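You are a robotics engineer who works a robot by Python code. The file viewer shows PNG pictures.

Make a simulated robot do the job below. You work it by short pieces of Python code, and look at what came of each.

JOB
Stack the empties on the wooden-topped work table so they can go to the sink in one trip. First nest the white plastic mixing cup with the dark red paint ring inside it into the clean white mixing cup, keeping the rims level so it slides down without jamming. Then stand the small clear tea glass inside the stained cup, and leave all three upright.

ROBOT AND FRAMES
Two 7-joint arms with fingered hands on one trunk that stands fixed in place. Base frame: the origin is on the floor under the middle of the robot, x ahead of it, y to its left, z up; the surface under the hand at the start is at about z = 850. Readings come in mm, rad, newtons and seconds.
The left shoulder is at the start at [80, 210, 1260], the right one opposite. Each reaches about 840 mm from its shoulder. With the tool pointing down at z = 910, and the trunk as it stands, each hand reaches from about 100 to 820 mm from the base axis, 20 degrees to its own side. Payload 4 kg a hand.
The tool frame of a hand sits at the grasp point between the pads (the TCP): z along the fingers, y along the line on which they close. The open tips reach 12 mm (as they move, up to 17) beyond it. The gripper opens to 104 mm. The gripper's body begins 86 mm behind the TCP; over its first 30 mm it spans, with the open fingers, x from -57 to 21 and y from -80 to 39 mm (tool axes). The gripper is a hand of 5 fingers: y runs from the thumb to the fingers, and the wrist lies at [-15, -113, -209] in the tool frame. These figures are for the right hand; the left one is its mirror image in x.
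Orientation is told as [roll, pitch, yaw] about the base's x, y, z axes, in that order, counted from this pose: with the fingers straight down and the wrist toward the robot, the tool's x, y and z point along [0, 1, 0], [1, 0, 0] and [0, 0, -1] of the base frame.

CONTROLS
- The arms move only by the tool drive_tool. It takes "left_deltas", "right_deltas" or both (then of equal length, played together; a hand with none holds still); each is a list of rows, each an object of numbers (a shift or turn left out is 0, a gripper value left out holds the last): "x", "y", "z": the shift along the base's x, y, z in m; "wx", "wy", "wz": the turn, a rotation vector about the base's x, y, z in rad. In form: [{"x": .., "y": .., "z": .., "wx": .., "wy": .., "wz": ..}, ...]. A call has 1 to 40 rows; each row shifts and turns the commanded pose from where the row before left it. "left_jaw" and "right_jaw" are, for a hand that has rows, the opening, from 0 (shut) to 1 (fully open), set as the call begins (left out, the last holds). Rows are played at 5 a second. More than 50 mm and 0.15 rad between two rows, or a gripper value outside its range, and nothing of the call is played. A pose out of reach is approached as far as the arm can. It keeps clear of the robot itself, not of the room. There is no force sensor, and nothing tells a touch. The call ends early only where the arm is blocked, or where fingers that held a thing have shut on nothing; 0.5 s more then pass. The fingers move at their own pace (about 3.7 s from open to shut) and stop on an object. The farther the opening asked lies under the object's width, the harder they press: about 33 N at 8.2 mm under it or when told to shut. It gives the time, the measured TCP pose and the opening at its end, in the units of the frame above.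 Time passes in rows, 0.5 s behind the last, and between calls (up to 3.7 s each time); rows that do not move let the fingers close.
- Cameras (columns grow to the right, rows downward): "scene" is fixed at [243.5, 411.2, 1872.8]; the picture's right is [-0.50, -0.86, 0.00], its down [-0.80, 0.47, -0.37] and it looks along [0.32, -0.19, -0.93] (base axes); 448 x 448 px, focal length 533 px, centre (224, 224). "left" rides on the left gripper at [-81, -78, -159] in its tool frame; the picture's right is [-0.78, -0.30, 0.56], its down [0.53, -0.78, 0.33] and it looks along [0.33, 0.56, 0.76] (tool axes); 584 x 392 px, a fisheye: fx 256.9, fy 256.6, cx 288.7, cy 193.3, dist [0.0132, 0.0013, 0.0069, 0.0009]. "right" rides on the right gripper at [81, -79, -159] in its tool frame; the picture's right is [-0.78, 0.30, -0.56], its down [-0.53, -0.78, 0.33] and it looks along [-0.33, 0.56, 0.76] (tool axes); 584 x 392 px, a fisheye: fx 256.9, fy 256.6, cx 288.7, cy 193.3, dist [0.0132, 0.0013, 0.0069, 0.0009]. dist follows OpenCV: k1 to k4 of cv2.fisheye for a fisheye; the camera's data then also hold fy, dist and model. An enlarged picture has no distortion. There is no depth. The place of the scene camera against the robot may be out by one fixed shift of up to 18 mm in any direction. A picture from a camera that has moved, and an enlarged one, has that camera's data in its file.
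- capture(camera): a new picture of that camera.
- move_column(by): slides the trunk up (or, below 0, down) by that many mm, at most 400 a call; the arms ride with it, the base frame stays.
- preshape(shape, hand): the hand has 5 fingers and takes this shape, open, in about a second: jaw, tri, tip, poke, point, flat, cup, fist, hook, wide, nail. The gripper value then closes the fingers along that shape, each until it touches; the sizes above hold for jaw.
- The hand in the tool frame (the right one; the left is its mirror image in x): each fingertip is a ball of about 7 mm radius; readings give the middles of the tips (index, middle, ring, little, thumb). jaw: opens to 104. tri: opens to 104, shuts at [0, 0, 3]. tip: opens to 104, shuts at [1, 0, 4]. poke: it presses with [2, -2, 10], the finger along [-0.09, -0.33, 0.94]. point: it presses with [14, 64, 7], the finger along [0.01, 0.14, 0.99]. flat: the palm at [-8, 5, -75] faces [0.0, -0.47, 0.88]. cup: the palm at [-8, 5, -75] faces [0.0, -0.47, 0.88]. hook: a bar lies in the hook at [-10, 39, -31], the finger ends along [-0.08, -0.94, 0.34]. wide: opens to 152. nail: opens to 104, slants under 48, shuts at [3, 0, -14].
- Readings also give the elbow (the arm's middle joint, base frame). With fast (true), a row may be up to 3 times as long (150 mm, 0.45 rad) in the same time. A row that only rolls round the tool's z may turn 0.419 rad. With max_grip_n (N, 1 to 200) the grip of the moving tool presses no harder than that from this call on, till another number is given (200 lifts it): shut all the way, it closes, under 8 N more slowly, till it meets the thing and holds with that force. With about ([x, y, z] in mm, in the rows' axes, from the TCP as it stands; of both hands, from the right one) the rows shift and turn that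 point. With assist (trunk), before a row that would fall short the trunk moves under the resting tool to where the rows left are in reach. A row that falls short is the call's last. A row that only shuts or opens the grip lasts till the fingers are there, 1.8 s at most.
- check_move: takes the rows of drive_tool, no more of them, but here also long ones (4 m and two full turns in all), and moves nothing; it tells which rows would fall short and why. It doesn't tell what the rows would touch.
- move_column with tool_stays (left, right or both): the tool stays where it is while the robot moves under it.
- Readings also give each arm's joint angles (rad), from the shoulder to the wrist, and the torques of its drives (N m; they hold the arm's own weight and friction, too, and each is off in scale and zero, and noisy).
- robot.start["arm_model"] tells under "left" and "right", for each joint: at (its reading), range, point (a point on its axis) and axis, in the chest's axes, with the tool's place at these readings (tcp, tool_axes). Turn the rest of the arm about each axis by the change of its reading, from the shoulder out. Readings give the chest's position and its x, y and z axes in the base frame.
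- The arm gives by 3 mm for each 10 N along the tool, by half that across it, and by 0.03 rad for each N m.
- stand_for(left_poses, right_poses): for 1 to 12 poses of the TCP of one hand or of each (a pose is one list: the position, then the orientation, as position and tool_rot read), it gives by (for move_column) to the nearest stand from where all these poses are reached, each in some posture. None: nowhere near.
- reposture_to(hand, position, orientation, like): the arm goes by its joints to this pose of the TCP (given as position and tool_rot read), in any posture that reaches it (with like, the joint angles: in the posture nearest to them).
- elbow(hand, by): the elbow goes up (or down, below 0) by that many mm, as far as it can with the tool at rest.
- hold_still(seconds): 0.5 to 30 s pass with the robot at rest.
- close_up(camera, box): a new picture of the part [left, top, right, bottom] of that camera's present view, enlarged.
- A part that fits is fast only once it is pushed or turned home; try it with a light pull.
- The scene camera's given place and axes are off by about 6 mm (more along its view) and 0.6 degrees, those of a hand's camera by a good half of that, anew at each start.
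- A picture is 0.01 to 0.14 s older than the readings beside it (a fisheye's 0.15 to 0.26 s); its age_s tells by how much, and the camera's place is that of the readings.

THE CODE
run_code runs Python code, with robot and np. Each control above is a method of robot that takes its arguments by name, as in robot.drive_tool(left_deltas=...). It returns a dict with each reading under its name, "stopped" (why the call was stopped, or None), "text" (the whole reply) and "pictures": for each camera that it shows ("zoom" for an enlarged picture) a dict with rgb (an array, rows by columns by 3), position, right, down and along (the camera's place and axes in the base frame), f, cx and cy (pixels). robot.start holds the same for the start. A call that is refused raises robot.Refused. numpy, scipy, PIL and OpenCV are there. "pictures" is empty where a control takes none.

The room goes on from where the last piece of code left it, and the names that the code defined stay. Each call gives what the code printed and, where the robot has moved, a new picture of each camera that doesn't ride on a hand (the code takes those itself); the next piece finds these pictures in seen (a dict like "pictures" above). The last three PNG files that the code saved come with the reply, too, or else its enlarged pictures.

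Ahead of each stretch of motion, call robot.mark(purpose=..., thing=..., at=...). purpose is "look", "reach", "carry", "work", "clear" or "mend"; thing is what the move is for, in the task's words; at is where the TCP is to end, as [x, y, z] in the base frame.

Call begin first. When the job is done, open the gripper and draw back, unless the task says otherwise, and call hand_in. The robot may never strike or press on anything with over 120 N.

Request:
begin()

```text
The code runs in /workdir/runs/start0.
t: 0.0
left_position: [442.3, 417.1, 1251.3]
left_tool_rot: [-0.002, 0.002, 0.0]
left_gripper_width: 103.6
left_shape: jaw
left_fingertips: [[-6.0, 57.4, 3.3], [10.9, 58.7, 3.3], [27.5, 59.6, -0.1], [43.0, 57.0, -19.4], [-0.4, -59.2, 1.8]]
left_joint angles: [1.127, 1.41, -0.475, 1.611, 1.154, -2.014, 0.113]
left_joint torques: [-0.25, 11.16, 2.39, 1.01, -0.24, 0.81, -0.05]
left_elbow: [198.4, 481.1, 1196.0]
right_position: [546.2, 40.2, 1200.2]
right_tool_rot: [-0.001, 0.001, 0.001]
right_gripper_width: 103.5
right_shape: jaw
right_fingertips: [[5.5, 58.6, 2.9], [-10.6, 58.8, 4.3], [-27.3, 58.9, 0.5], [-42.5, 57.3, -18.7], [-0.3, -59.4, 1.7]]
right_joint angles: [-0.853, 1.299, 0.41, 1.337, -0.787, -1.852, 0.098]
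right_joint torques: [1.37, 15.57, -2.77, 4.94, 0.03, 0.76, 0.2]
right_elbow: [261.6, 10.9, 1157.4]
trunk travel left (down, up): [-635.0, 205.0]
chest position: [3.1, 2.6, 1260.4]
chest axes: [[1.0, 0.0002, -0.0025], [-0.0002, 1.0, -0.0019], [0.0025, 0.0019, 1.0]]
at 0 s; pictures: scene
```

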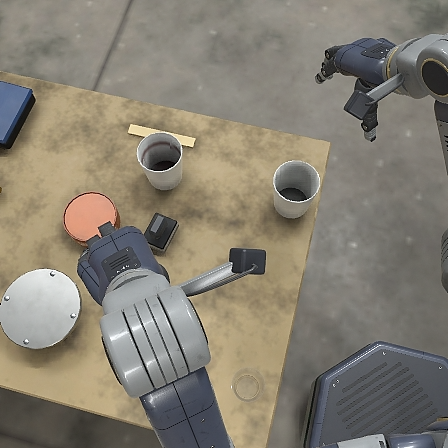

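```python
from PIL import Image
import json
print(robot.start.keys())
print(robot.start['text'] if 'text' in robot.start else '')
print(json.dumps(robot.start['arm_model'], default=lambda o: np.array(o).tolist()))
s=robot.start['pictures']['scene']
print({k:v for k,v in s.items() if k!='rgb'})
r=robot.close_up(camera='scene',box=[110,110,210,210]); z1=r['pictures']['zoom']; print(r['text'])
r=robot.close_up(camera='scene',box=[250,140,350,240]); z2=r['pictures']['zoom']
r=robot.close_up(camera='scene',box=[206,346,286,426]); z3=r['pictures']['zoom']
for z in (z1,z2,z3): print({k:v for k,v in z.items() if k!='rgb'}, z['rgb'].shape)
```

```text
dict_keys(['stopped', 'text', 't', 'left_position', 'left_tool_rot', 'left_gripper_width', 'left_shape', 'left_fingertips', 'left_joint angles', 'left_joint torques', 'left_elbow', 'right_position', 'right_tool_rot', 'right_gripper_width', 'right_shape', 'right_fingertips', 'right_joint angles', 'right_joint torques', 'right_elbow', 'trunk travel left (down, up)', 'chest position', 'chest axes', 'pictures', 'arm_model'])
t: 0.0
left_position: [442.3, 417.1, 1251.3]
left_tool_rot: [-0.002, 0.002, 0.0]
left_gripper_width: 103.6
left_shape: jaw
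left_fingertips: [[-6.0, 57.4, 3.3], [10.9, 58.7, 3.3], [27.5, 59.6, -0.1], [43.0, 57.0, -19.4], [-0.4, -59.2, 1.8]]
left_joint angles: [1.127, 1.41, -0.475, 1.611, 1.154, -2.014, 0.113]
left_joint torques: [-0.25, 11.16, 2.39, 1.01, -0.24, 0.81, -0.05]
left_elbow: [198.4, 481.1, 1196.0]
right_position: [546.2, 40.2, 1200.2]
right_tool_rot: [-0.001, 0.001, 0.001]
right_gripper_width: 103.5
right_shape: jaw
right_fingertips: [[5.5, 58.6, 2.9], [-10.6, 58.8, 4.3], [-27.3, 58.9, 0.5], [-42.5, 57.3, -18.7], [-0.3, -59.4, 1.7]]
right_joint angles: [-0.853, 1.299, 0.41, 1.337, -0.787, -1.852, 0.098]
right_joint torques: [1.37, 15.57, -2.77, 4.94, 0.03, 0.76, 0.2]
right_elbow: [261.6, 10.9, 1157.4]
trunk travel left (down, up): [-635.0, 205.0]
chest position: [3.1, 2.6, 1260.4]
chest axes: [[1.0, 0.0002, -0.0025], [-0.0002, 1.0, -0.0019], [0.0025, 0.0019, 1.0]]
{"left": {"at": [1.12818, 1.41005, -0.4749, 1.61076, 1.15349, -2.01481, 0.11345], "range": [[-1.8675, 1.8675], [-1.15192, 2.16421], [-2.56563, 2.56563], [0.03491, 2.56563], [-2.86234, 2.86234], [-2.00713, 2.00713], [-3.00197, 3.00197]], "point": [[76.6, 207.4, 70.7], [76.8, 207.6, 0.7], [114.9, 287.9, -13.5], [194.4, 476.6, -64.1], [229.2, 448.8, 23.3], [321.9, 427.5, 203.7], [364.3, 427.6, 148.0]], "axis": [[-0.0025, -0.0019, 1.0], [0.9036, -0.4284, 0.0015], [-0.4233, -0.8923, 0.1573], [0.7734, -0.4462, -0.4503], [-0.4547, 0.1045, -0.8845], [-0.0904, -0.9934, -0.0709], [-0.6049, -0.0018, 0.7963]], "slides": [false, false, false, false, false, false, false], "tcp": [436.2, 413.0, -5.1], "tool_axes": [[0.0003, 1.0, 0.0025], [1.0, -0.0003, 0.0039], [0.0039, 0.0025, -1.0]]}, "right": {"at": [-0.85329, 1.29922, 0.40945, 1.33745, -0.78645, -1.85145, 0.09826], "range": [[-1.8675, 1.8675], [-1.15192, 2.16421], [-2.56563, 2.56563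], [0.03491, 2.56563], [-2.86234, 2.86234], [-2.00713, 2.00713], [-3.00197, 3.00197]], "point": [[76.6, -212.6, 69.9], [76.8, -212.4, -0.1], [133.9, -147.1, -24.0], [257.8, 7.0, -97.4], [304.6, 1.4, -11.4], [425.8, 20.2, 151.7], [468.1, 20.3, 96.0]], "axis": [[0.0025, 0.0019, -1.0], [0.7535, -0.6575, 0.0006], [0.6341, 0.7264, -0.2653], [0.6219, -0.6829, -0.3833], [0.5937, 0.092, 0.7994], [0.0778, -0.9953, 0.0568], [0.6051, 0.0019, -0.7961]], "slides": [false, false, false, false, false, false, false], "tcp": [540.1, 35.7, -57.0], "tool_axes": [[0.0002, 1.0, 0.0026], [1.0, -0.0003, 0.0042], [0.0042, 0.0026, -1.0]]}}
{'position': array([ 243.5,  411.2, 1872.8]), 'right': array([-0.503 , -0.8643,  0.    ]), 'down': array([-0.8025,  0.467 , -0.3714]), 'along': array([ 0.321 , -0.1868, -0.9285]), 'f': 532.8, 'cx': 224.0, 'cy': 224.0, 'age_s': 0.078}
4.48 times; it has an f, cx and cy of its own
{'position': array([ 243.5,  411.2, 1872.8]), 'right': array([-0.503 , -0.8643,  0.    ]), 'down': array([-0.8025,  0.467 , -0.3714]), 'along': array([ 0.321 , -0.1868, -0.9285]), 'f': 2387.0, 'cx': 510.7, 'cy': 510.7, 'age_s': 0.078} (448, 448, 3)
{'position': array([ 243.5,  411.2, 1872.8]), 'right': array([-0.503 , -0.8643,  0.    ]), 'down': array([-0.8025,  0.467 , -0.3714]), 'along': array([ 0.321 , -0.1868, -0.9285]), 'f': 2387.0, 'cx': -116.5, 'cy': 376.3, 'age_s': 0.078} (448, 448, 3)
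{'position': array([ 243.5,  411.2, 1872.8]), 'right': array([-0.503 , -0.8643,  0.    ]), 'down': array([-0.8025,  0.467 , -0.3714]), 'along': array([ 0.321 , -0.1868, -0.9285]), 'f': 2983.8, 'cx': 100.8, 'cy': -683.2, 'age_s': 0.078} (448, 448, 3)
at 0 s; pictures: 002_zoom.png, 003_zoom.png, 004_zoom.png
```

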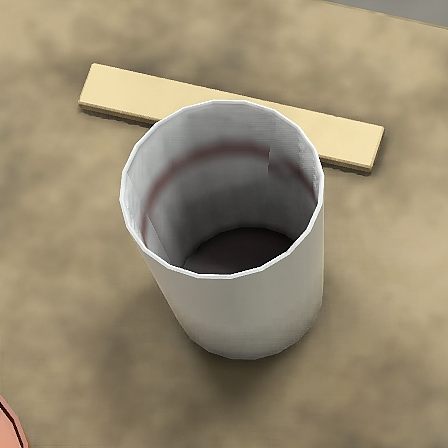

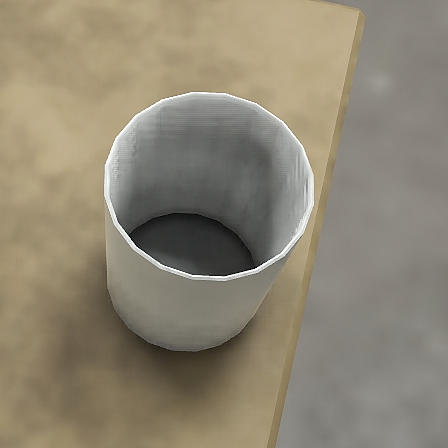

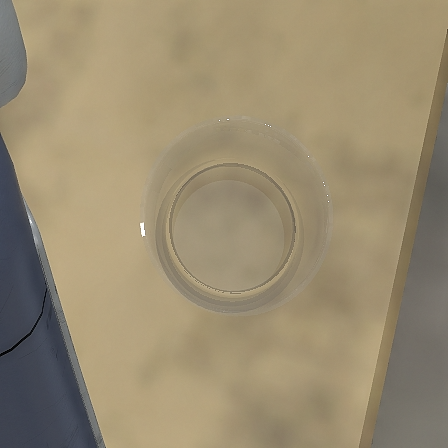

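```python
rl=robot.capture(camera='left'); rr=robot.capture(camera='right')
L0=rl['pictures']['left']; R0=rr['pictures']['right']
for z in (L0,R0): print({k:v for k,v in z.items() if k!='rgb'}, z['rgb'].shape)
Image.fromarray(L0['rgb']).resize((1168,784),Image.LANCZOS).save('L0.png')
Image.fromarray(R0['rgb']).resize((1168,784),Image.LANCZOS).save('R0.png')
Image.fromarray(s['rgb']).resize((896,896),Image.LANCZOS).save('S0.png')
```

```text
{'position': array([ 364. ,  336.1, 1410.5]), 'right': array([-0.2967, -0.7771, -0.555 ]), 'down': array([-0.7764,  0.5347, -0.3337]), 'along': array([ 0.5561,  0.3318, -0.762 ]), 'f': 256.9, 'cx': 288.7, 'cy': 193.3, 'fy': 256.6, 'dist': array([0.0132, 0.0013, 0.0069, 0.0009]), 'model': 'fisheye', 'age_s': 0.22} (392, 584, 3)
{'position': array([ 468.9,  122.2, 1359.9]), 'right': array([ 0.2948, -0.7764,  0.557 ]), 'down': array([-0.7778, -0.5336, -0.3321]), 'along': array([ 0.5551, -0.3353, -0.7612]), 'f': 256.9, 'cx': 288.7, 'cy': 193.3, 'fy': 256.6, 'dist': array([0.0132, 0.0013, 0.0069, 0.0009]), 'model': 'fisheye', 'age_s': 0.193} (392, 584, 3)
at 0 s; pictures: L0.png, R0.png, S0.png
```

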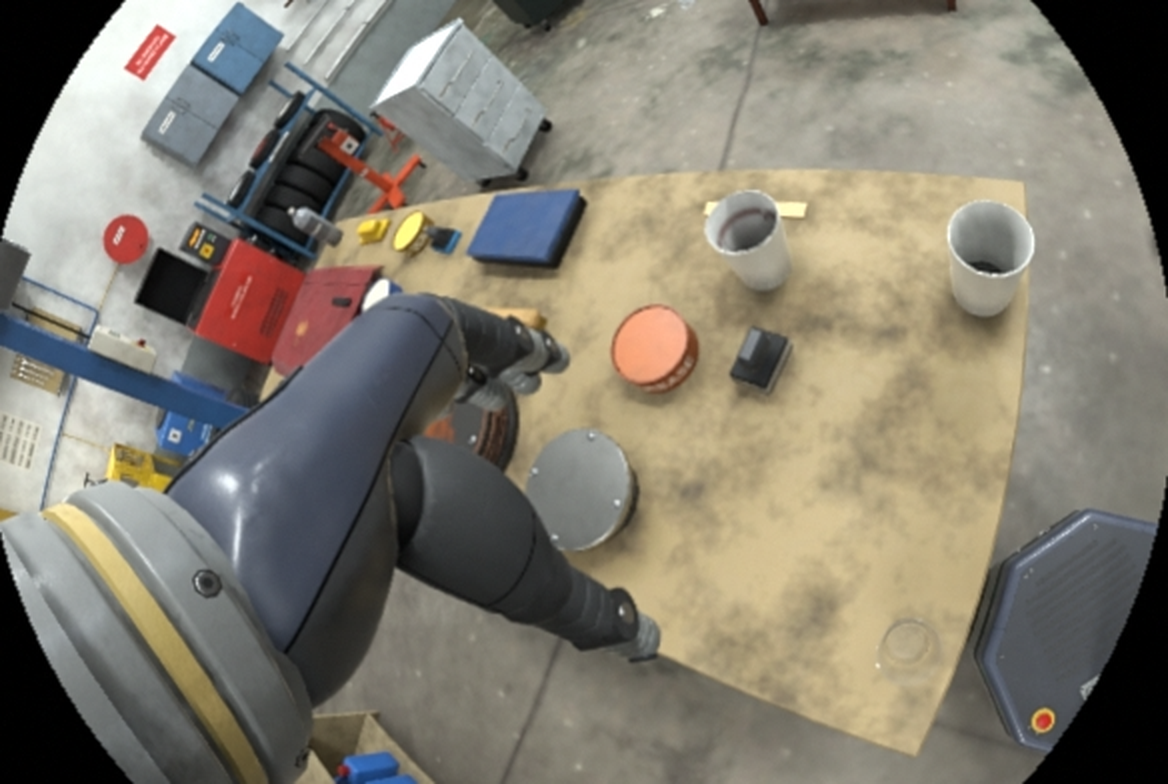

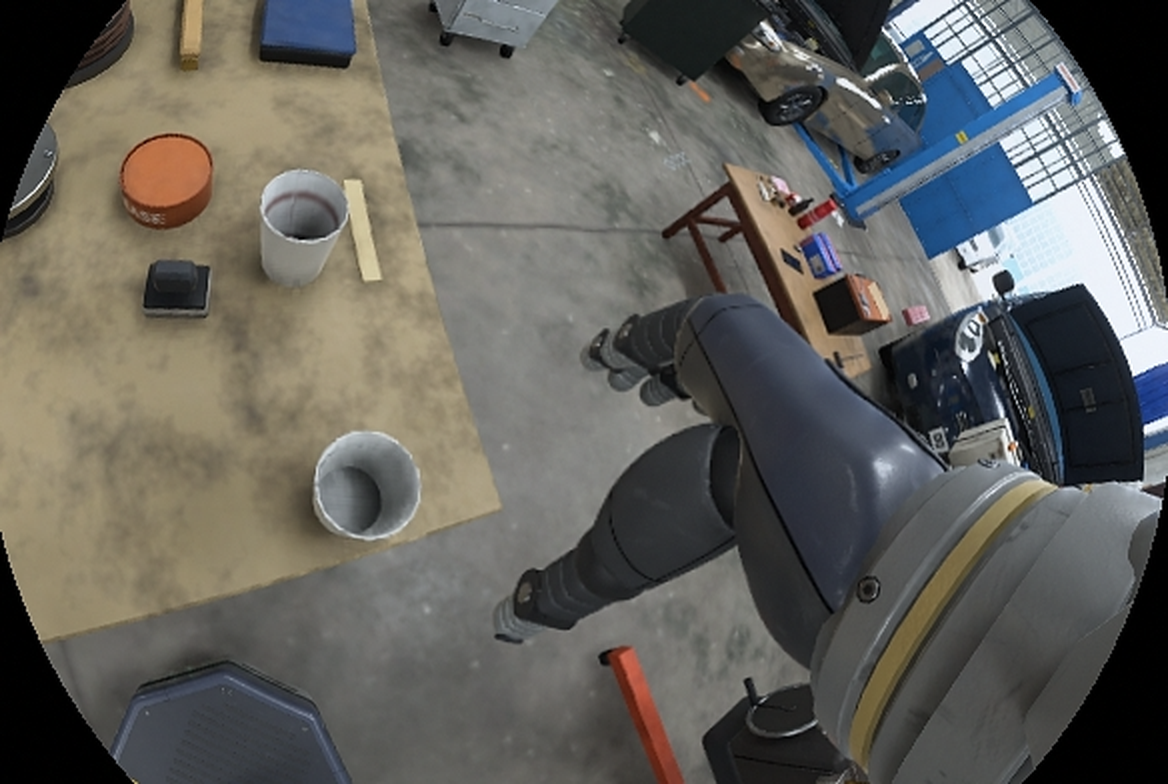

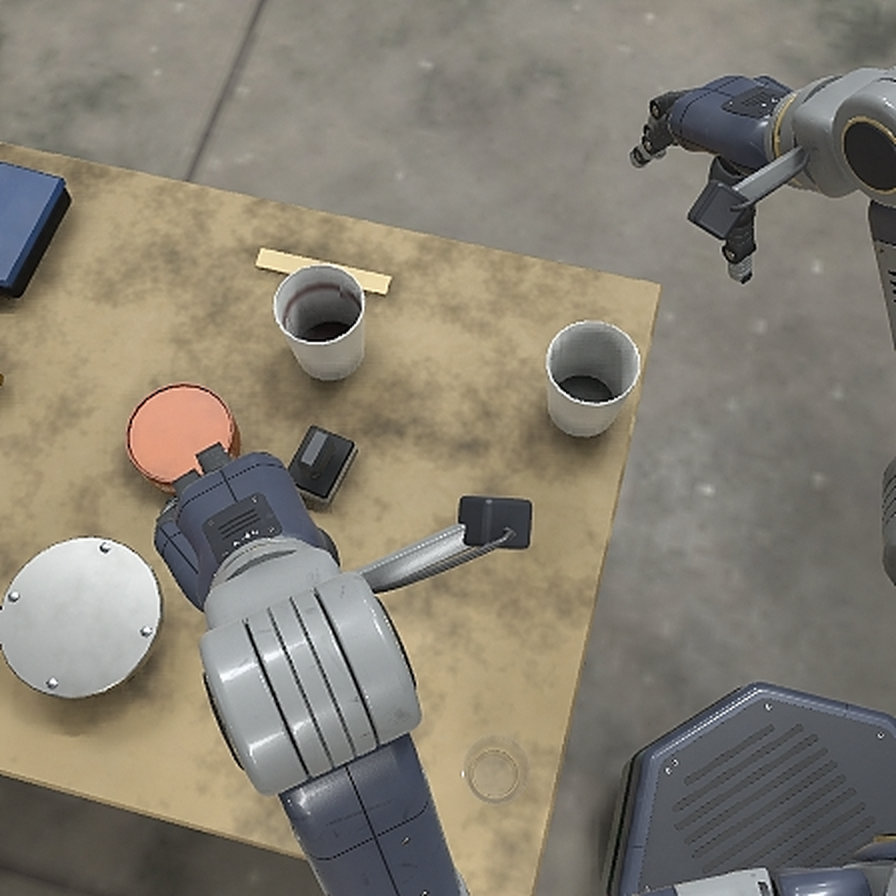

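```python
def cu(cam,box):
    r=robot.close_up(camera=cam,box=box); return r['pictures']['zoom']
Ls=cu('left',[338,85,408,155]); Lc=cu('left',[458,92,528,162]); Lg=cu('left',[420,290,490,360])
for z in (Ls,Lc,Lg): print({k:v for k,v in z.items() if k!='rgb'}, z['rgb'].shape)
```

```text
{'position': array([ 364. ,  336.1, 1410.5]), 'right': array([-0.2967, -0.7771, -0.555 ]), 'down': array([-0.7764,  0.5347, -0.3337]), 'along': array([ 0.5561,  0.3318, -0.762 ]), 'f': 1733.3, 'cx': -339.5, 'cy': 843.0, 'age_s': 0.22} (584, 584, 3)
{'position': array([ 364. ,  336.1, 1410.5]), 'right': array([-0.2967, -0.7771, -0.555 ]), 'down': array([-0.7764,  0.5347, -0.3337]), 'along': array([ 0.5561,  0.3318, -0.762 ]), 'f': 924.7, 'cx': -714.2, 'cy': 633.2, 'age_s': 0.22} (584, 584, 3)
{'position': array([ 364. ,  336.1, 1410.5]), 'right': array([-0.2967, -0.7771, -0.555 ]), 'down': array([-0.7764,  0.5347, -0.3337]), 'along': array([ 0.5561,  0.3318, -0.762 ]), 'f': 973.2, 'cx': -572.6, 'cy': -398.7, 'age_s': 0.22} (584, 584, 3)
at 0 s; pictures: 007_zoom.png, 008_zoom.png, 009_zoom.png
```

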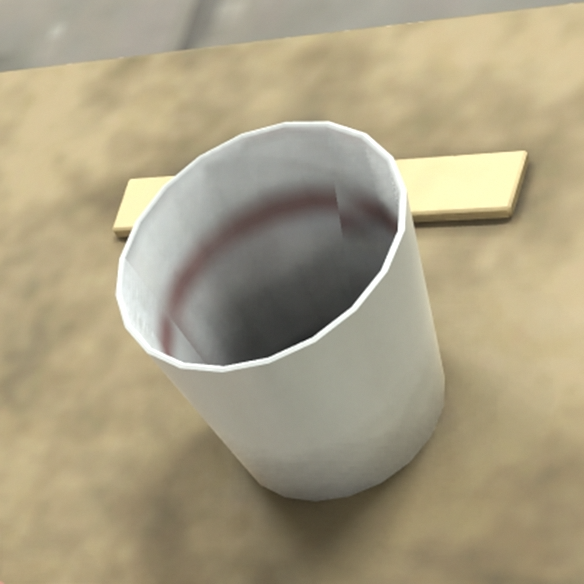

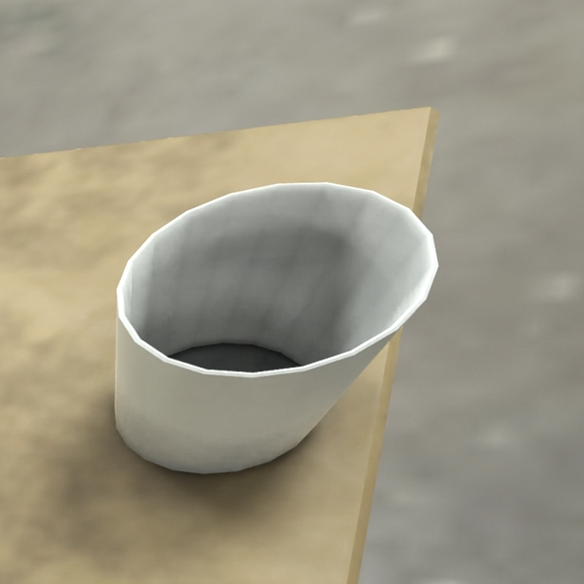

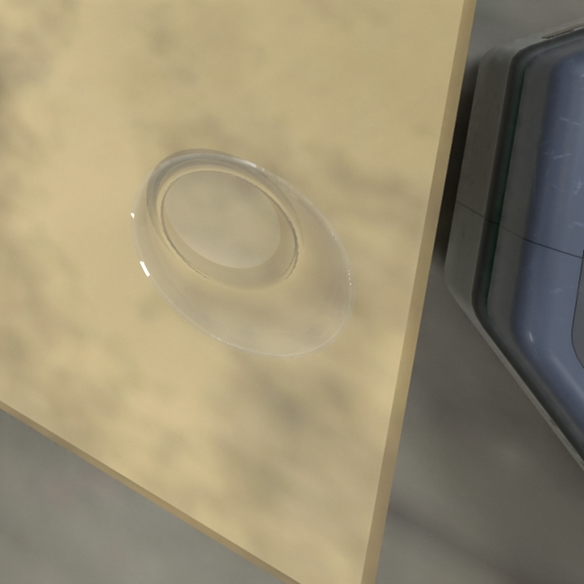

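```python
Rs=cu('right',[115,78,185,148]); Rc=cu('right',[148,208,218,278])
for z in (Rs,Rc): print({k:v for k,v in z.items() if k!='rgb'}, z['rgb'].shape)
```

```text
{'position': array([ 468.9,  122.2, 1359.9]), 'right': array([ 0.2948, -0.7764,  0.557 ]), 'down': array([-0.7778, -0.5336, -0.3321]), 'along': array([ 0.5551, -0.3353, -0.7612]), 'f': 1352.3, 'cx': 1166.5, 'cy': 806.7, 'age_s': 0.193} (584, 584, 3)
{'position': array([ 468.9,  122.2, 1359.9]), 'right': array([ 0.2948, -0.7764,  0.557 ]), 'down': array([-0.7778, -0.5336, -0.3321]), 'along': array([ 0.5551, -0.3353, -0.7612]), 'f': 1670.0, 'cx': 1055.3, 'cy': -75.3, 'age_s': 0.193} (584, 584, 3)
at 0 s; pictures: 010_zoom.png, 011_zoom.png
```

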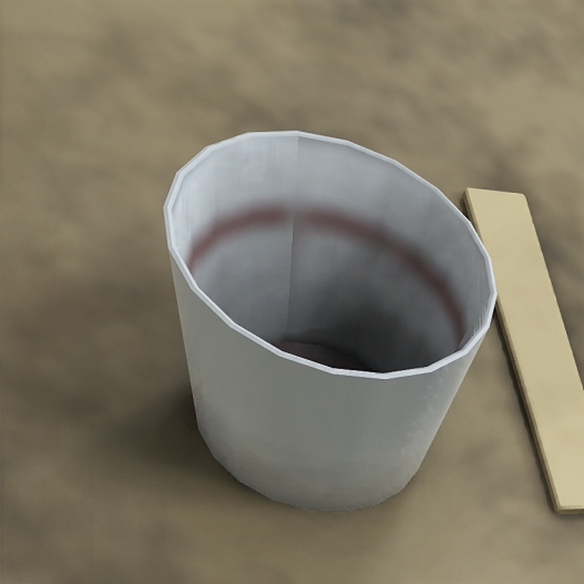

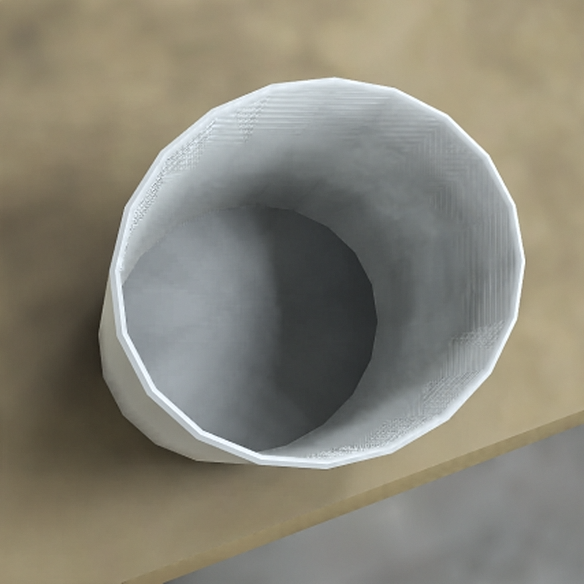

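```python
from scipy.optimize import least_squares
import cv2
def ray(c,u,v):
    if c.get('model')=='fisheye':
        K=np.array([[c['f'],0,c['cx']],[0,c['fy'],c['cy']],[0,0,1.]])
        p=cv2.fisheye.undistortPoints(np.array([[[u,v]]],float),K,np.array(c['dist']))[0,0]
    else: p=((u-c['cx'])/c['f'],(v-c['cy'])/c['f'])
    d=c['right']*p[0]+c['down']*p[1]+c['along']; return d/np.linalg.norm(d)
def onz(c,u,v,z):
    d=ray(c,u,v); return c['position']+d*(z-c['position'][2])/d[2]
def proj(c,P):
    P=np.atleast_2d(P)-c['position']; X=np.c_[P@c['right'],P@c['down'],P@c['along']]
    if c.get('model')=='fisheye':
        r=np.hypot(X[:,0],X[:,1]); th=np.arctan2(r,X[:,2]); k=c['dist']
        td=th*(1+k[0]*th**2+k[1]*th**4+k[2]*th**6+k[3]*th**8)
        return np.c_[c['cx']+c['f']*td*X[:,0]/r,c['cy']+c['fy']*td*X[:,1]/r]
    return np.c_[c['cx']+c['f']*X[:,0]/X[:,2],c['cy']+c['f']*X[:,1]/X[:,2]]
def tri(obs):
    A=np.zeros((3,3));b=np.zeros(3)
    for c,u,v in obs:
        d=ray(c,u,v);M=np.eye(3)-np.outer(d,d);A+=M;b+=M@c['position']
    P=np.linalg.solve(A,b)
    return P,[round(float(np.linalg.norm(np.cross(P-c['position'],ray(c,u,v)))),1) for c,u,v in obs]
def circ(c,pts,z):
    P=np.array([onz(c,u,v,z)[:2] for u,v in pts])
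    f=lambda p:np.linalg.norm(P-p[:2],axis=1)-p[2]
    o=least_squares(f,[*P.mean(0),30]); return o.x.round(1),round(float(o.fun.std()),2)
def circ3(obs,z0):
    def f(p):
        return np.concatenate([np.linalg.norm(np.array([onz(c,u,v,p[2])[:2] for u,v in pts])-p[:2],axis=1)-p[3] for c,pts in obs])
    x,_=circ(*obs[0],z0); o=least_squares(f,[x[0],x[1],z0,x[2]]); return o.x.round(1),round(float(o.fun.std()),2)
s_rim={'S':(z1,[(120,201),(124,170),(137,141),(158,119),(186,105),(216,99),(247,101),(277,111),(302,128),(318,152),(325,181),(321,211),(309,240),(288,260),(262,273),(226,279),(193,277),(163,266),(140,248),(124,226)]),
'L':(Ls,[(117,293),(120,260),(136,223),(163,187),(201,155),(245,133),(288,122),(330,122),(367,134),(394,158),(407,191),(405,231),(388,272),(359,310),(320,341),(271,363),(223,371),(179,367),(146,351),(124,325)]),
'R':(Rs,[(164,208),(177,172),(207,146),(248,133),(298,131),(350,141),(400,163),(443,193),(476,229),(493,264),(497,299),(489,329),(466,355),(432,372),(386,378),(335,374),(281,357),(231,326),(194,288),(169,247)])}
c_rim={'S':(z2,[(104,192),(106,162),(118,133),(140,109),(168,96),(200,92),(233,94),(263,106),(289,125),(306,151),(314,183),(312,213),(301,241),(281,262),(253,276),(221,280),(189,277),(159,266),(132,247),(112,222)]),
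'L':(Lc,[(117,290),(129,260),(153,232),(188,209),(232,193),(280,183),(328,183),(373,191),(410,208),(433,234),(438,264),(428,297),(400,328),(358,355),(307,371),(255,377),(205,373),(163,360),(135,342),(119,317)]),
'R':(Rc,[(334,77),(393,87),(447,112),(490,153),(516,204),(525,262),(517,319),(492,373),(449,419),(392,453),(329,468),(261,464),(199,440),(150,397),(120,339),(111,274),(125,208),(160,151),(212,108),(271,84)])}
print('corner',tri([(z2,360,10),(Lc,430,107),(R0,250,254.5)]), tri([(Lc,430,107),(R0,250,254.5)]))
print('stick',tri([(z1,93,63),(Ls,129,179),(Rs,467,188)]),tri([(Ls,129,179),(Rs,467,188)]))
for n,d in (('stained',s_rim),('clean',c_rim)):
    print(n,circ3(list(d.values()),960),'LR',circ3([d['L'],d['R']],960),'SR',circ3([d['S'],d['R']],960))
    for z in (955,965,975):
        print(z,[ (k,circ(*d[k],z)) for k in d])
s_base={'S':(z1,[(190,338),(207,352),(230,359),(255,359),(281,352),(302,339),(317,319)]),'L':(Ls,[(262,486),(286,497),(318,501),(353,496),(387,480),(416,456),(437,427),(445,397)]),'R':(Rs,[(198,430),(214,456),(240,481),(275,501),(313,511),(351,511),(385,502),(408,485)])}
c_base={'S':(z2,[(109,299),(120,322),(139,340),(163,350),(190,351),(215,348),(238,336)]),'L':(Lc,[(116,425),(126,445),(146,461),(175,471),(210,473),(246,469),(278,457),(300,441)]),'R':(Rc,[(99,335),(103,373),(122,414),(155,445),(197,462)])}
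for n,d in (('stained',s_base),('clean',c_base)):
    print(n,'base',circ3(list(d.values()),850),'LR',circ3([d['L'],d['R']],850))
    print([ (k,circ(*d[k],850)) for k in d])
```

```text
corner (array([636.00164871, -68.68922814, 872.67301707]), [13.2, 4.7, 8.9]) (array([632.09318543, -57.40995069, 879.43605577]), [2.0, 2.0])
stick (array([864.46507694, 278.9638759 , 904.04614948]), [10.4, 3.5, 8.3]) (array([859.47986738, 281.81868964, 903.14052427]), [3.5, 3.5])
stained (array([749.2, 267.1, 966.4,  44. ]), 3.76) LR (array([758.2, 271.5, 955. ,  44.7]), 1.24) SR (array([742.9, 263.2, 978.2,  42.9]), 1.35)
955 [('S', (array([755.7, 259.1,  45.4]), 0.52)), ('L', (array([756.7, 271.1,  45.1]), 0.23)), ('R', (array([759.8, 272. ,  44.2]), 0.23))]
965 [('S', (array([750.1, 260.8,  44.9]), 0.52)), ('L', (array([748.1, 272.5,  44.1]), 0.23)), ('R', (array([752.6, 268.3,  43.1]), 0.22))]
975 [('S', (array([744.5, 262.4,  44.4]), 0.51)), ('L', (array([739.5, 273.9,  43.1]), 0.22)), ('R', (array([745.4, 264.6,  42. ]), 0.21))]
clean (array([564.8,  75.9, 963.1,  44.6]), 6.09) LR (array([566. ,  80.7, 960.5,  44.1]), 2.56) SR (array([ 552.7,   84.1, 1007.8,   40.7]), 4.28)
955 [('S', (array([567.1,  61.5,  45.4]), 0.46)), ('L', (array([565.2,  76.3,  45.2]), 0.29)), ('R', (array([570.6,  81.5,  44.1]), 0.15))]
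965 [('S', (array([563.6,  65.3,  44.9]), 0.45)), ('L', (array([560.8,  82. ,  44.2]), 0.28)), ('R', (array([568.1,  82.5,  43. ]), 0.15))]
975 [('S', (array([560.1,  69.1,  44.4]), 0.45)), ('L', (array([556.3,  87.7,  43.3]), 0.28)), ('R', (array([565.6,  83.5,  41.9]), 0.14))]
stained base (array([748.5, 268.3, 869.1,  34.2]), 3.75) LR (array([758.3, 272.2, 853.5,  34.6]), 1.71)
[('S', (array([758.6, 257.1,  36.8]), 0.24)), ('L', (array([760.3, 270.5,  36.1]), 0.13)), ('R', (array([763.8, 274.5,  36. ]), 0.18))]
clean base (array([565.4,  73. , 856.4,  35. ]), 5.12) LR (array([566.3,  78.1, 852.3,  34. ]), 1.82)
[('S', (array([568.3,  59.6,  36.8]), 0.49)), ('L', (array([567. ,  74.7,  35.7]), 0.21)), ('R', (array([572. ,  81.1,  36. ]), 0.06))]
at 0 s; pictures: none, as the robot has not moved
```

```python
def enh(c,name,sc=2,box=None,lo=0.5,hi=99.5):
    a=c['rgb'].astype(float)
    if box: a=a[box[1]:box[3],box[0]:box[2]]
    l=np.percentile(a,lo,axis=(0,1));h=np.percentile(a,hi,axis=(0,1))
    a=np.clip((a-l)/(h-l),0,1)*255
    im=Image.fromarray(a.astype(np.uint8)); im=im.resize((int(im.width*sc),int(im.height*sc)),Image.LANCZOS); im.save(name)
Lg2=cu('left',[432,303,478,349]); Sg2=cu('scene',[226,362,270,406])
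for z in (Lg2,Sg2): print({k:v for k,v in z.items() if k!='rgb'}, z['rgb'].shape)
enh(Lg2,'a.png',2); enh(Sg2,'b.png',2)
```

```text
{'position': array([ 364. ,  336.1, 1410.5]), 'right': array([-0.2967, -0.7771, -0.555 ]), 'down': array([-0.7764,  0.5347, -0.3337]), 'along': array([ 0.5561,  0.3318, -0.762 ]), 'f': 1508.7, 'cx': -1003.4, 'cy': -745.9, 'age_s': 0.22} (584, 584, 3)
{'position': array([ 243.5,  411.2, 1872.8]), 'right': array([-0.503 , -0.8643,  0.    ]), 'down': array([-0.8025,  0.467 , -0.3714]), 'along': array([ 0.321 , -0.1868, -0.9285]), 'f': 5425.0, 'cx': -20.4, 'cy': -1405.1, 'age_s': 0.078} (448, 448, 3)
at 0 s; pictures: a.png, b.png
```

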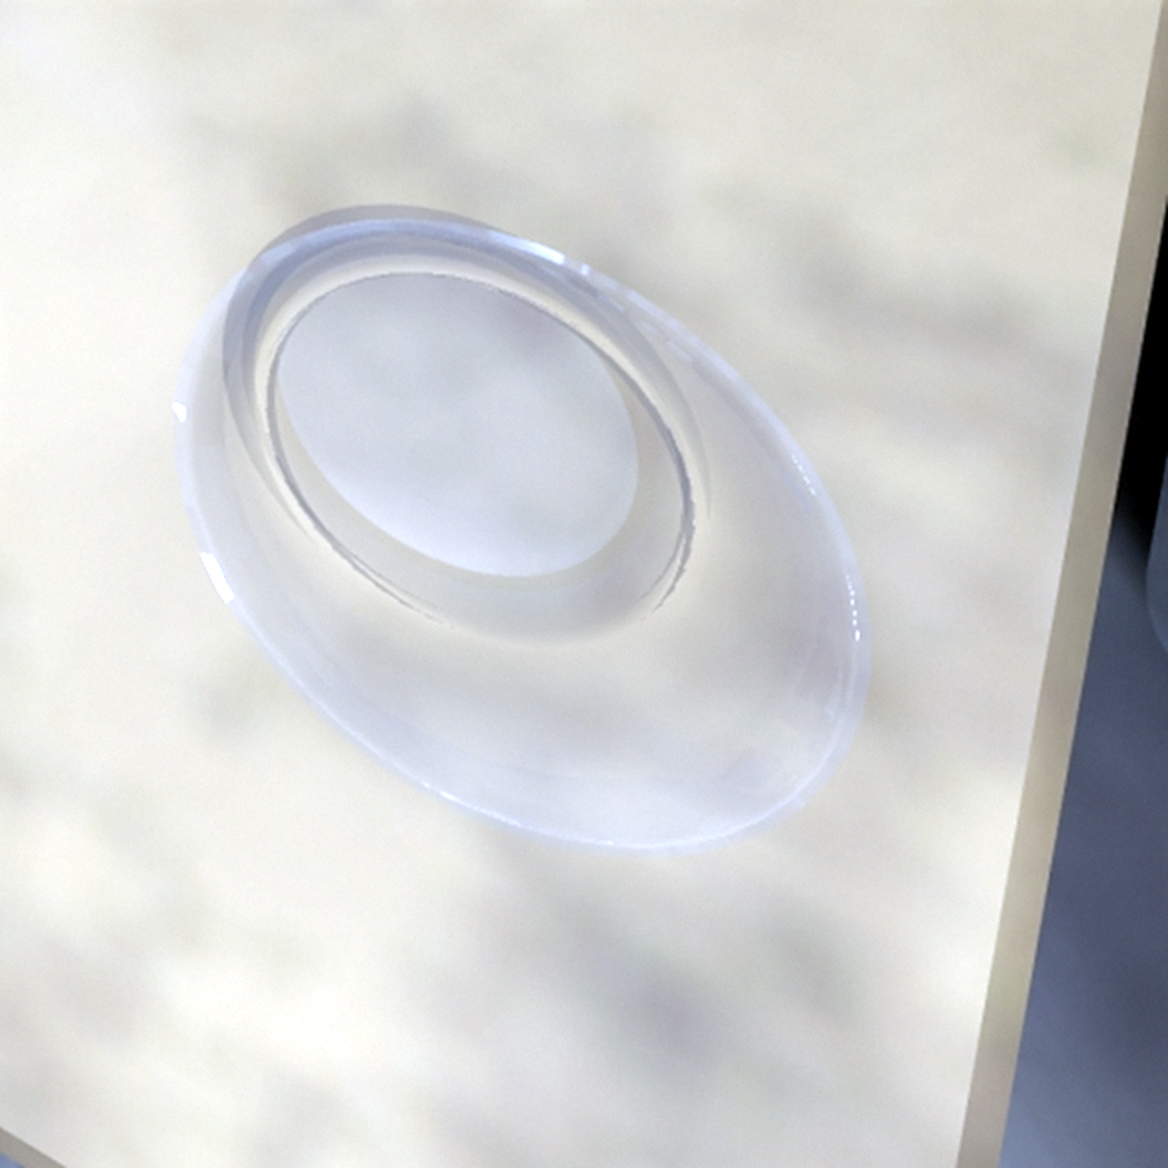

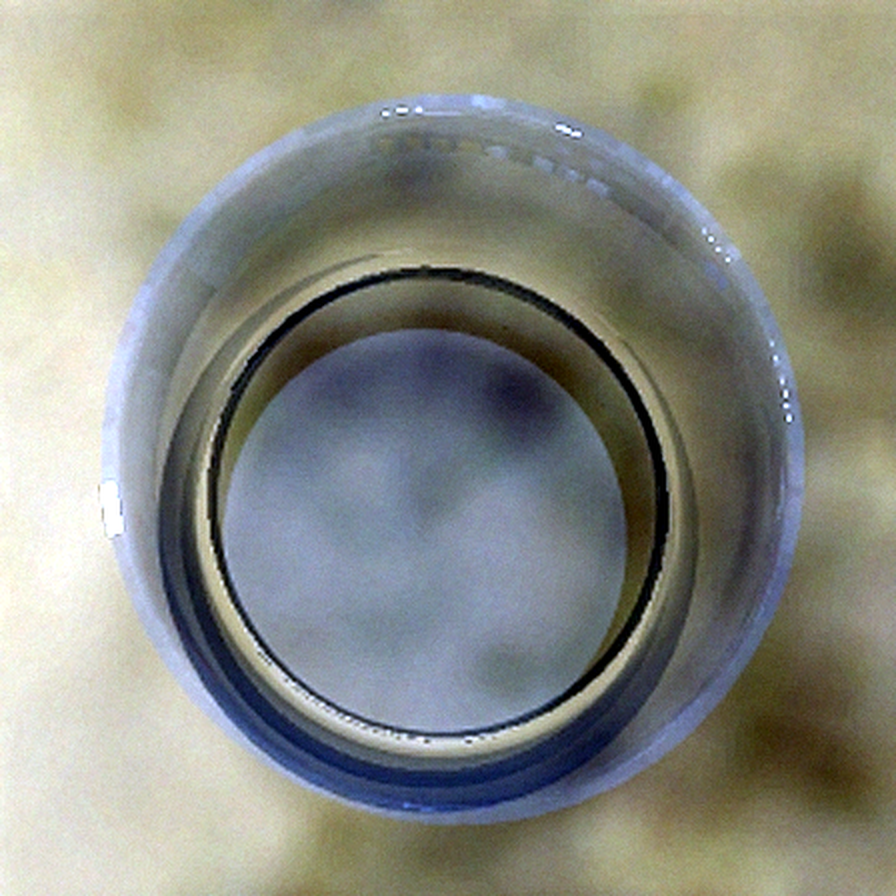

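```python
h=lambda pts:[(u/2,v/2) for u,v in pts]
g_rim={'L':(Lg2,h([(173,420),(185,345),(225,285),(300,235),(400,218),(500,230),(600,270),(700,338),(790,435),(850,550),(871,660),(850,750),(800,808),(730,845),(650,856),(550,845),(430,797),(320,715),(230,605),(185,500)])),
'S':(Sg2,h([(101,470),(115,350),(165,245),(250,155),(350,106),(450,93),(560,112),(660,165),(745,255),(795,370),(805,470),(785,590),(730,690),(650,770),(560,812),(460,826),(350,808),(250,752),(170,670),(120,570)]))}
g_waist={'L':(Lg2,h([(269,410),(285,335),(340,288),(420,272),(500,290),(580,335),(650,410),(688,490),(685,560),(655,610),(540,642),(440,622),(360,570),(300,500)])),
'S':(Sg2,h([(211,500),(235,390),(310,308),(430,270),(540,298),(630,375),(664,500),(635,620),(560,705),(440,738),(330,712),(245,625)]))}
g_floor={'L':(Lg2,h([(279,390),(300,450),(350,515),(430,562),(510,577),(580,560),(625,520),(638,465),(625,400),(600,355)])),
'S':(Sg2,h([(224,520),(250,430),(320,358),(425,328),(520,352),(595,425),(626,540),(610,620)]))}
g_belly={'L':(Lg2,h([(222,360),(235,290),(275,240),(330,212),(390,204),(450,213),(710,510),(700,440),(660,365),(240,435),(270,490)])),
'S':(Sg2,h([(158,530),(175,425),(230,335),(300,280),(375,255),(625,342),(675,425),(699,530),(680,640),(620,735),(520,800),(180,650)]))}
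for n,d in (('rim',g_rim),('waist',g_waist),('belly',g_belly),('floor',g_floor)):
    print(n)
    for z in (850,860,870,880,890,900,910,920,930,940,950):
        print(z,[ (k,circ(*d[k],z)) for k in d])
```

```text
rim
850 [('L', (array([282.8, 352.6,  34.4]), 0.13)), ('S', (array([299.1, 326.9,  31.9]), 0.09))]
860 [('L', (array([284.3, 352.3,  33.8]), 0.13)), ('S', (array([298.6, 327.8,  31.6]), 0.09))]
870 [('L', (array([285.7, 352. ,  33.2]), 0.13)), ('S', (array([298.1, 328.6,  31.3]), 0.09))]
880 [('L', (array([287.2, 351.7,  32.6]), 0.13)), ('S', (array([297.5, 329.4,  31. ]), 0.09))]
890 [('L', (array([288.6, 351.4,  31.9]), 0.12)), ('S', (array([297. , 330.2,  30.7]), 0.09))]
900 [('L', (array([290.1, 351.1,  31.3]), 0.12)), ('S', (array([296.4, 331.1,  30.4]), 0.09))]
910 [('L', (array([291.5, 350.8,  30.7]), 0.12)), ('S', (array([295.9, 331.9,  30.1]), 0.09))]
920 [('L', (array([293. , 350.5,  30.1]), 0.12)), ('S', (array([295.3, 332.7,  29.8]), 0.09))]
930 [('L', (array([294.4, 350.2,  29.5]), 0.11)), ('S', (array([294.8, 333.5,  29.4]), 0.08))]
940 [('L', (array([295.9, 350. ,  28.9]), 0.11)), ('S', (array([294.2, 334.4,  29.1]), 0.08))]
950 [('L', (array([297.3, 349.7,  28.3]), 0.11)), ('S', (array([293.7, 335.2,  28.8]), 0.08))]
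waist
850 [('L', (array([290.2, 351.1,  20.8]), 0.3)), ('S', (array([296.3, 330.4,  20.5]), 0.16))]
860 [('L', (array([291.5, 350.8,  20.5]), 0.3)), ('S', (array([295.8, 331.2,  20.3]), 0.16))]
870 [('L', (array([292.8, 350.5,  20.1]), 0.29)), ('S', (array([295.3, 332. ,  20.1]), 0.16))]
880 [('L', (array([294.2, 350.3,  19.7]), 0.29)), ('S', (array([294.8, 332.8,  19.9]), 0.16))]
890 [('L', (array([295.5, 350. ,  19.3]), 0.28)), ('S', (array([294.3, 333.6,  19.7]), 0.16))]
900 [('L', (array([296.8, 349.7,  19. ]), 0.28)), ('S', (array([293.8, 334.3,  19.5]), 0.16))]
910 [('L', (array([298.1, 349.5,  18.6]), 0.27)), ('S', (array([293.2, 335.1,  19.3]), 0.16))]
920 [('L', (array([299.4, 349.2,  18.2]), 0.27)), ('S', (array([292.7, 335.9,  19.1]), 0.15))]
930 [('L', (array([300.7, 348.9,  17.9]), 0.26)), ('S', (array([292.2, 336.7,  18.9]), 0.15))]
940 [('L', (array([302.1, 348.7,  17.5]), 0.25)), ('S', (array([291.7, 337.5,  18.7]), 0.15))]
950 [('L', (array([303.4, 348.4,  17.1]), 0.25)), ('S', (array([291.2, 338.3,  18.5]), 0.15))]
belly
850 [('L', (array([294. , 350.3,  24.5]), 0.12)), ('S', (array([294.7, 332.5,  24.5]), 0.09))]
860 [('L', (array([295.3, 350.1,  24.1]), 0.11)), ('S', (array([294.2, 333.2,  24.3]), 0.09))]
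870 [('L', (array([296.5, 349.8,  23.6]), 0.11)), ('S', (array([293.7, 334. ,  24. ]), 0.08))]
880 [('L', (array([297.8, 349.6,  23.2]), 0.11)), ('S', (array([293.2, 334.8,  23.8]), 0.08))]
890 [('L', (array([299. , 349.3,  22.8]), 0.11)), ('S', (array([292.7, 335.5,  23.6]), 0.08))]
900 [('L', (array([300.3, 349.1,  22.3]), 0.11)), ('S', (array([292.2, 336.3,  23.3]), 0.08))]
910 [('L', (array([301.5, 348.8,  21.9]), 0.1)), ('S', (array([291.7, 337.1,  23.1]), 0.08))]
920 [('L', (array([302.7, 348.6,  21.5]), 0.1)), ('S', (array([291.2, 337.8,  22.8]), 0.08))]
930 [('L', (array([304. , 348.3,  21. ]), 0.1)), ('S', (array([290.7, 338.6,  22.6]), 0.08))]
940 [('L', (array([305.2, 348. ,  20.6]), 0.1)), ('S', (array([290.2, 339.4,  22.4]), 0.08))]
950 [('L', (array([306.5, 347.8,  20.1]), 0.1)), ('S', (array([289.7, 340.2,  22.1]), 0.08))]
floor
850 [('L', (array([295.5, 350.2,  18.6]), 0.29)), ('S', (array([294.5, 332.8,  18.2]), 0.08))]
860 [('L', (array([296.7, 349.9,  18.3]), 0.29)), ('S', (array([294. , 333.6,  18. ]), 0.08))]
870 [('L', (array([297.9, 349.7,  18. ]), 0.28)), ('S', (array([293.5, 334.3,  17.8]), 0.08))]
880 [('L', (array([299.1, 349.4,  17.6]), 0.28)), ('S', (array([293. , 335.1,  17.6]), 0.08))]
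890 [('L', (array([300.4, 349.2,  17.3]), 0.27)), ('S', (array([292.5, 335.9,  17.5]), 0.08))]
900 [('L', (array([301.6, 348.9,  17. ]), 0.27)), ('S', (array([292. , 336.6,  17.3]), 0.08))]
910 [('L', (array([302.8, 348.7,  16.6]), 0.26)), ('S', (array([291.5, 337.4,  17.1]), 0.08))]
920 [('L', (array([304. , 348.4,  16.3]), 0.26)), ('S', (array([291. , 338.2,  16.9]), 0.08))]
930 [('L', (array([305.3, 348.2,  16. ]), 0.25)), ('S', (array([290.5, 338.9,  16.7]), 0.08))]
940 [('L', (array([306.5, 347.9,  15.6]), 0.24)), ('S', (array([290. , 339.7,  16.6]), 0.08))]
950 [('L', (array([307.7, 347.7,  15.3]), 0.24)), ('S', (array([289.5, 340.5,  16.4]), 0.08))]
at 0 s; pictures: none, as the robot has not moved
```

```python
fl=[(300,213),(340,238),(366,275),(378,320),(372,362),(348,403),(310,435),(265,449)]
for z in (850,855,860,865,870): print(z,circ(Rc,fl,z))
H1=cu('scene',[300,25,420,145]); H2=cu('left',[190,130,340,340]); H3=cu('right',[235,130,400,335])
for z,n in ((H1,'a'),(H2,'b'),(H3,'c')):
    im=Image.fromarray(z['rgb']); im.resize((im.width*2,im.height*2),Image.LANCZOS).save(n+'.png'); print(z['rgb'].shape)
```

```text
850 (array([572.5,  80.7,  33.3]), 0.37)
855 (array([571.5,  81.1,  33. ]), 0.37)
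860 (array([570.5,  81.5,  32.6]), 0.36)
865 (array([569.5,  81.9,  32.3]), 0.36)
870 (array([568.5,  82.3,  32. ]), 0.36)
(448, 448, 3)
(584, 584, 3)
(584, 584, 3)
at 0 s; pictures: a.png, b.png, c.png
```

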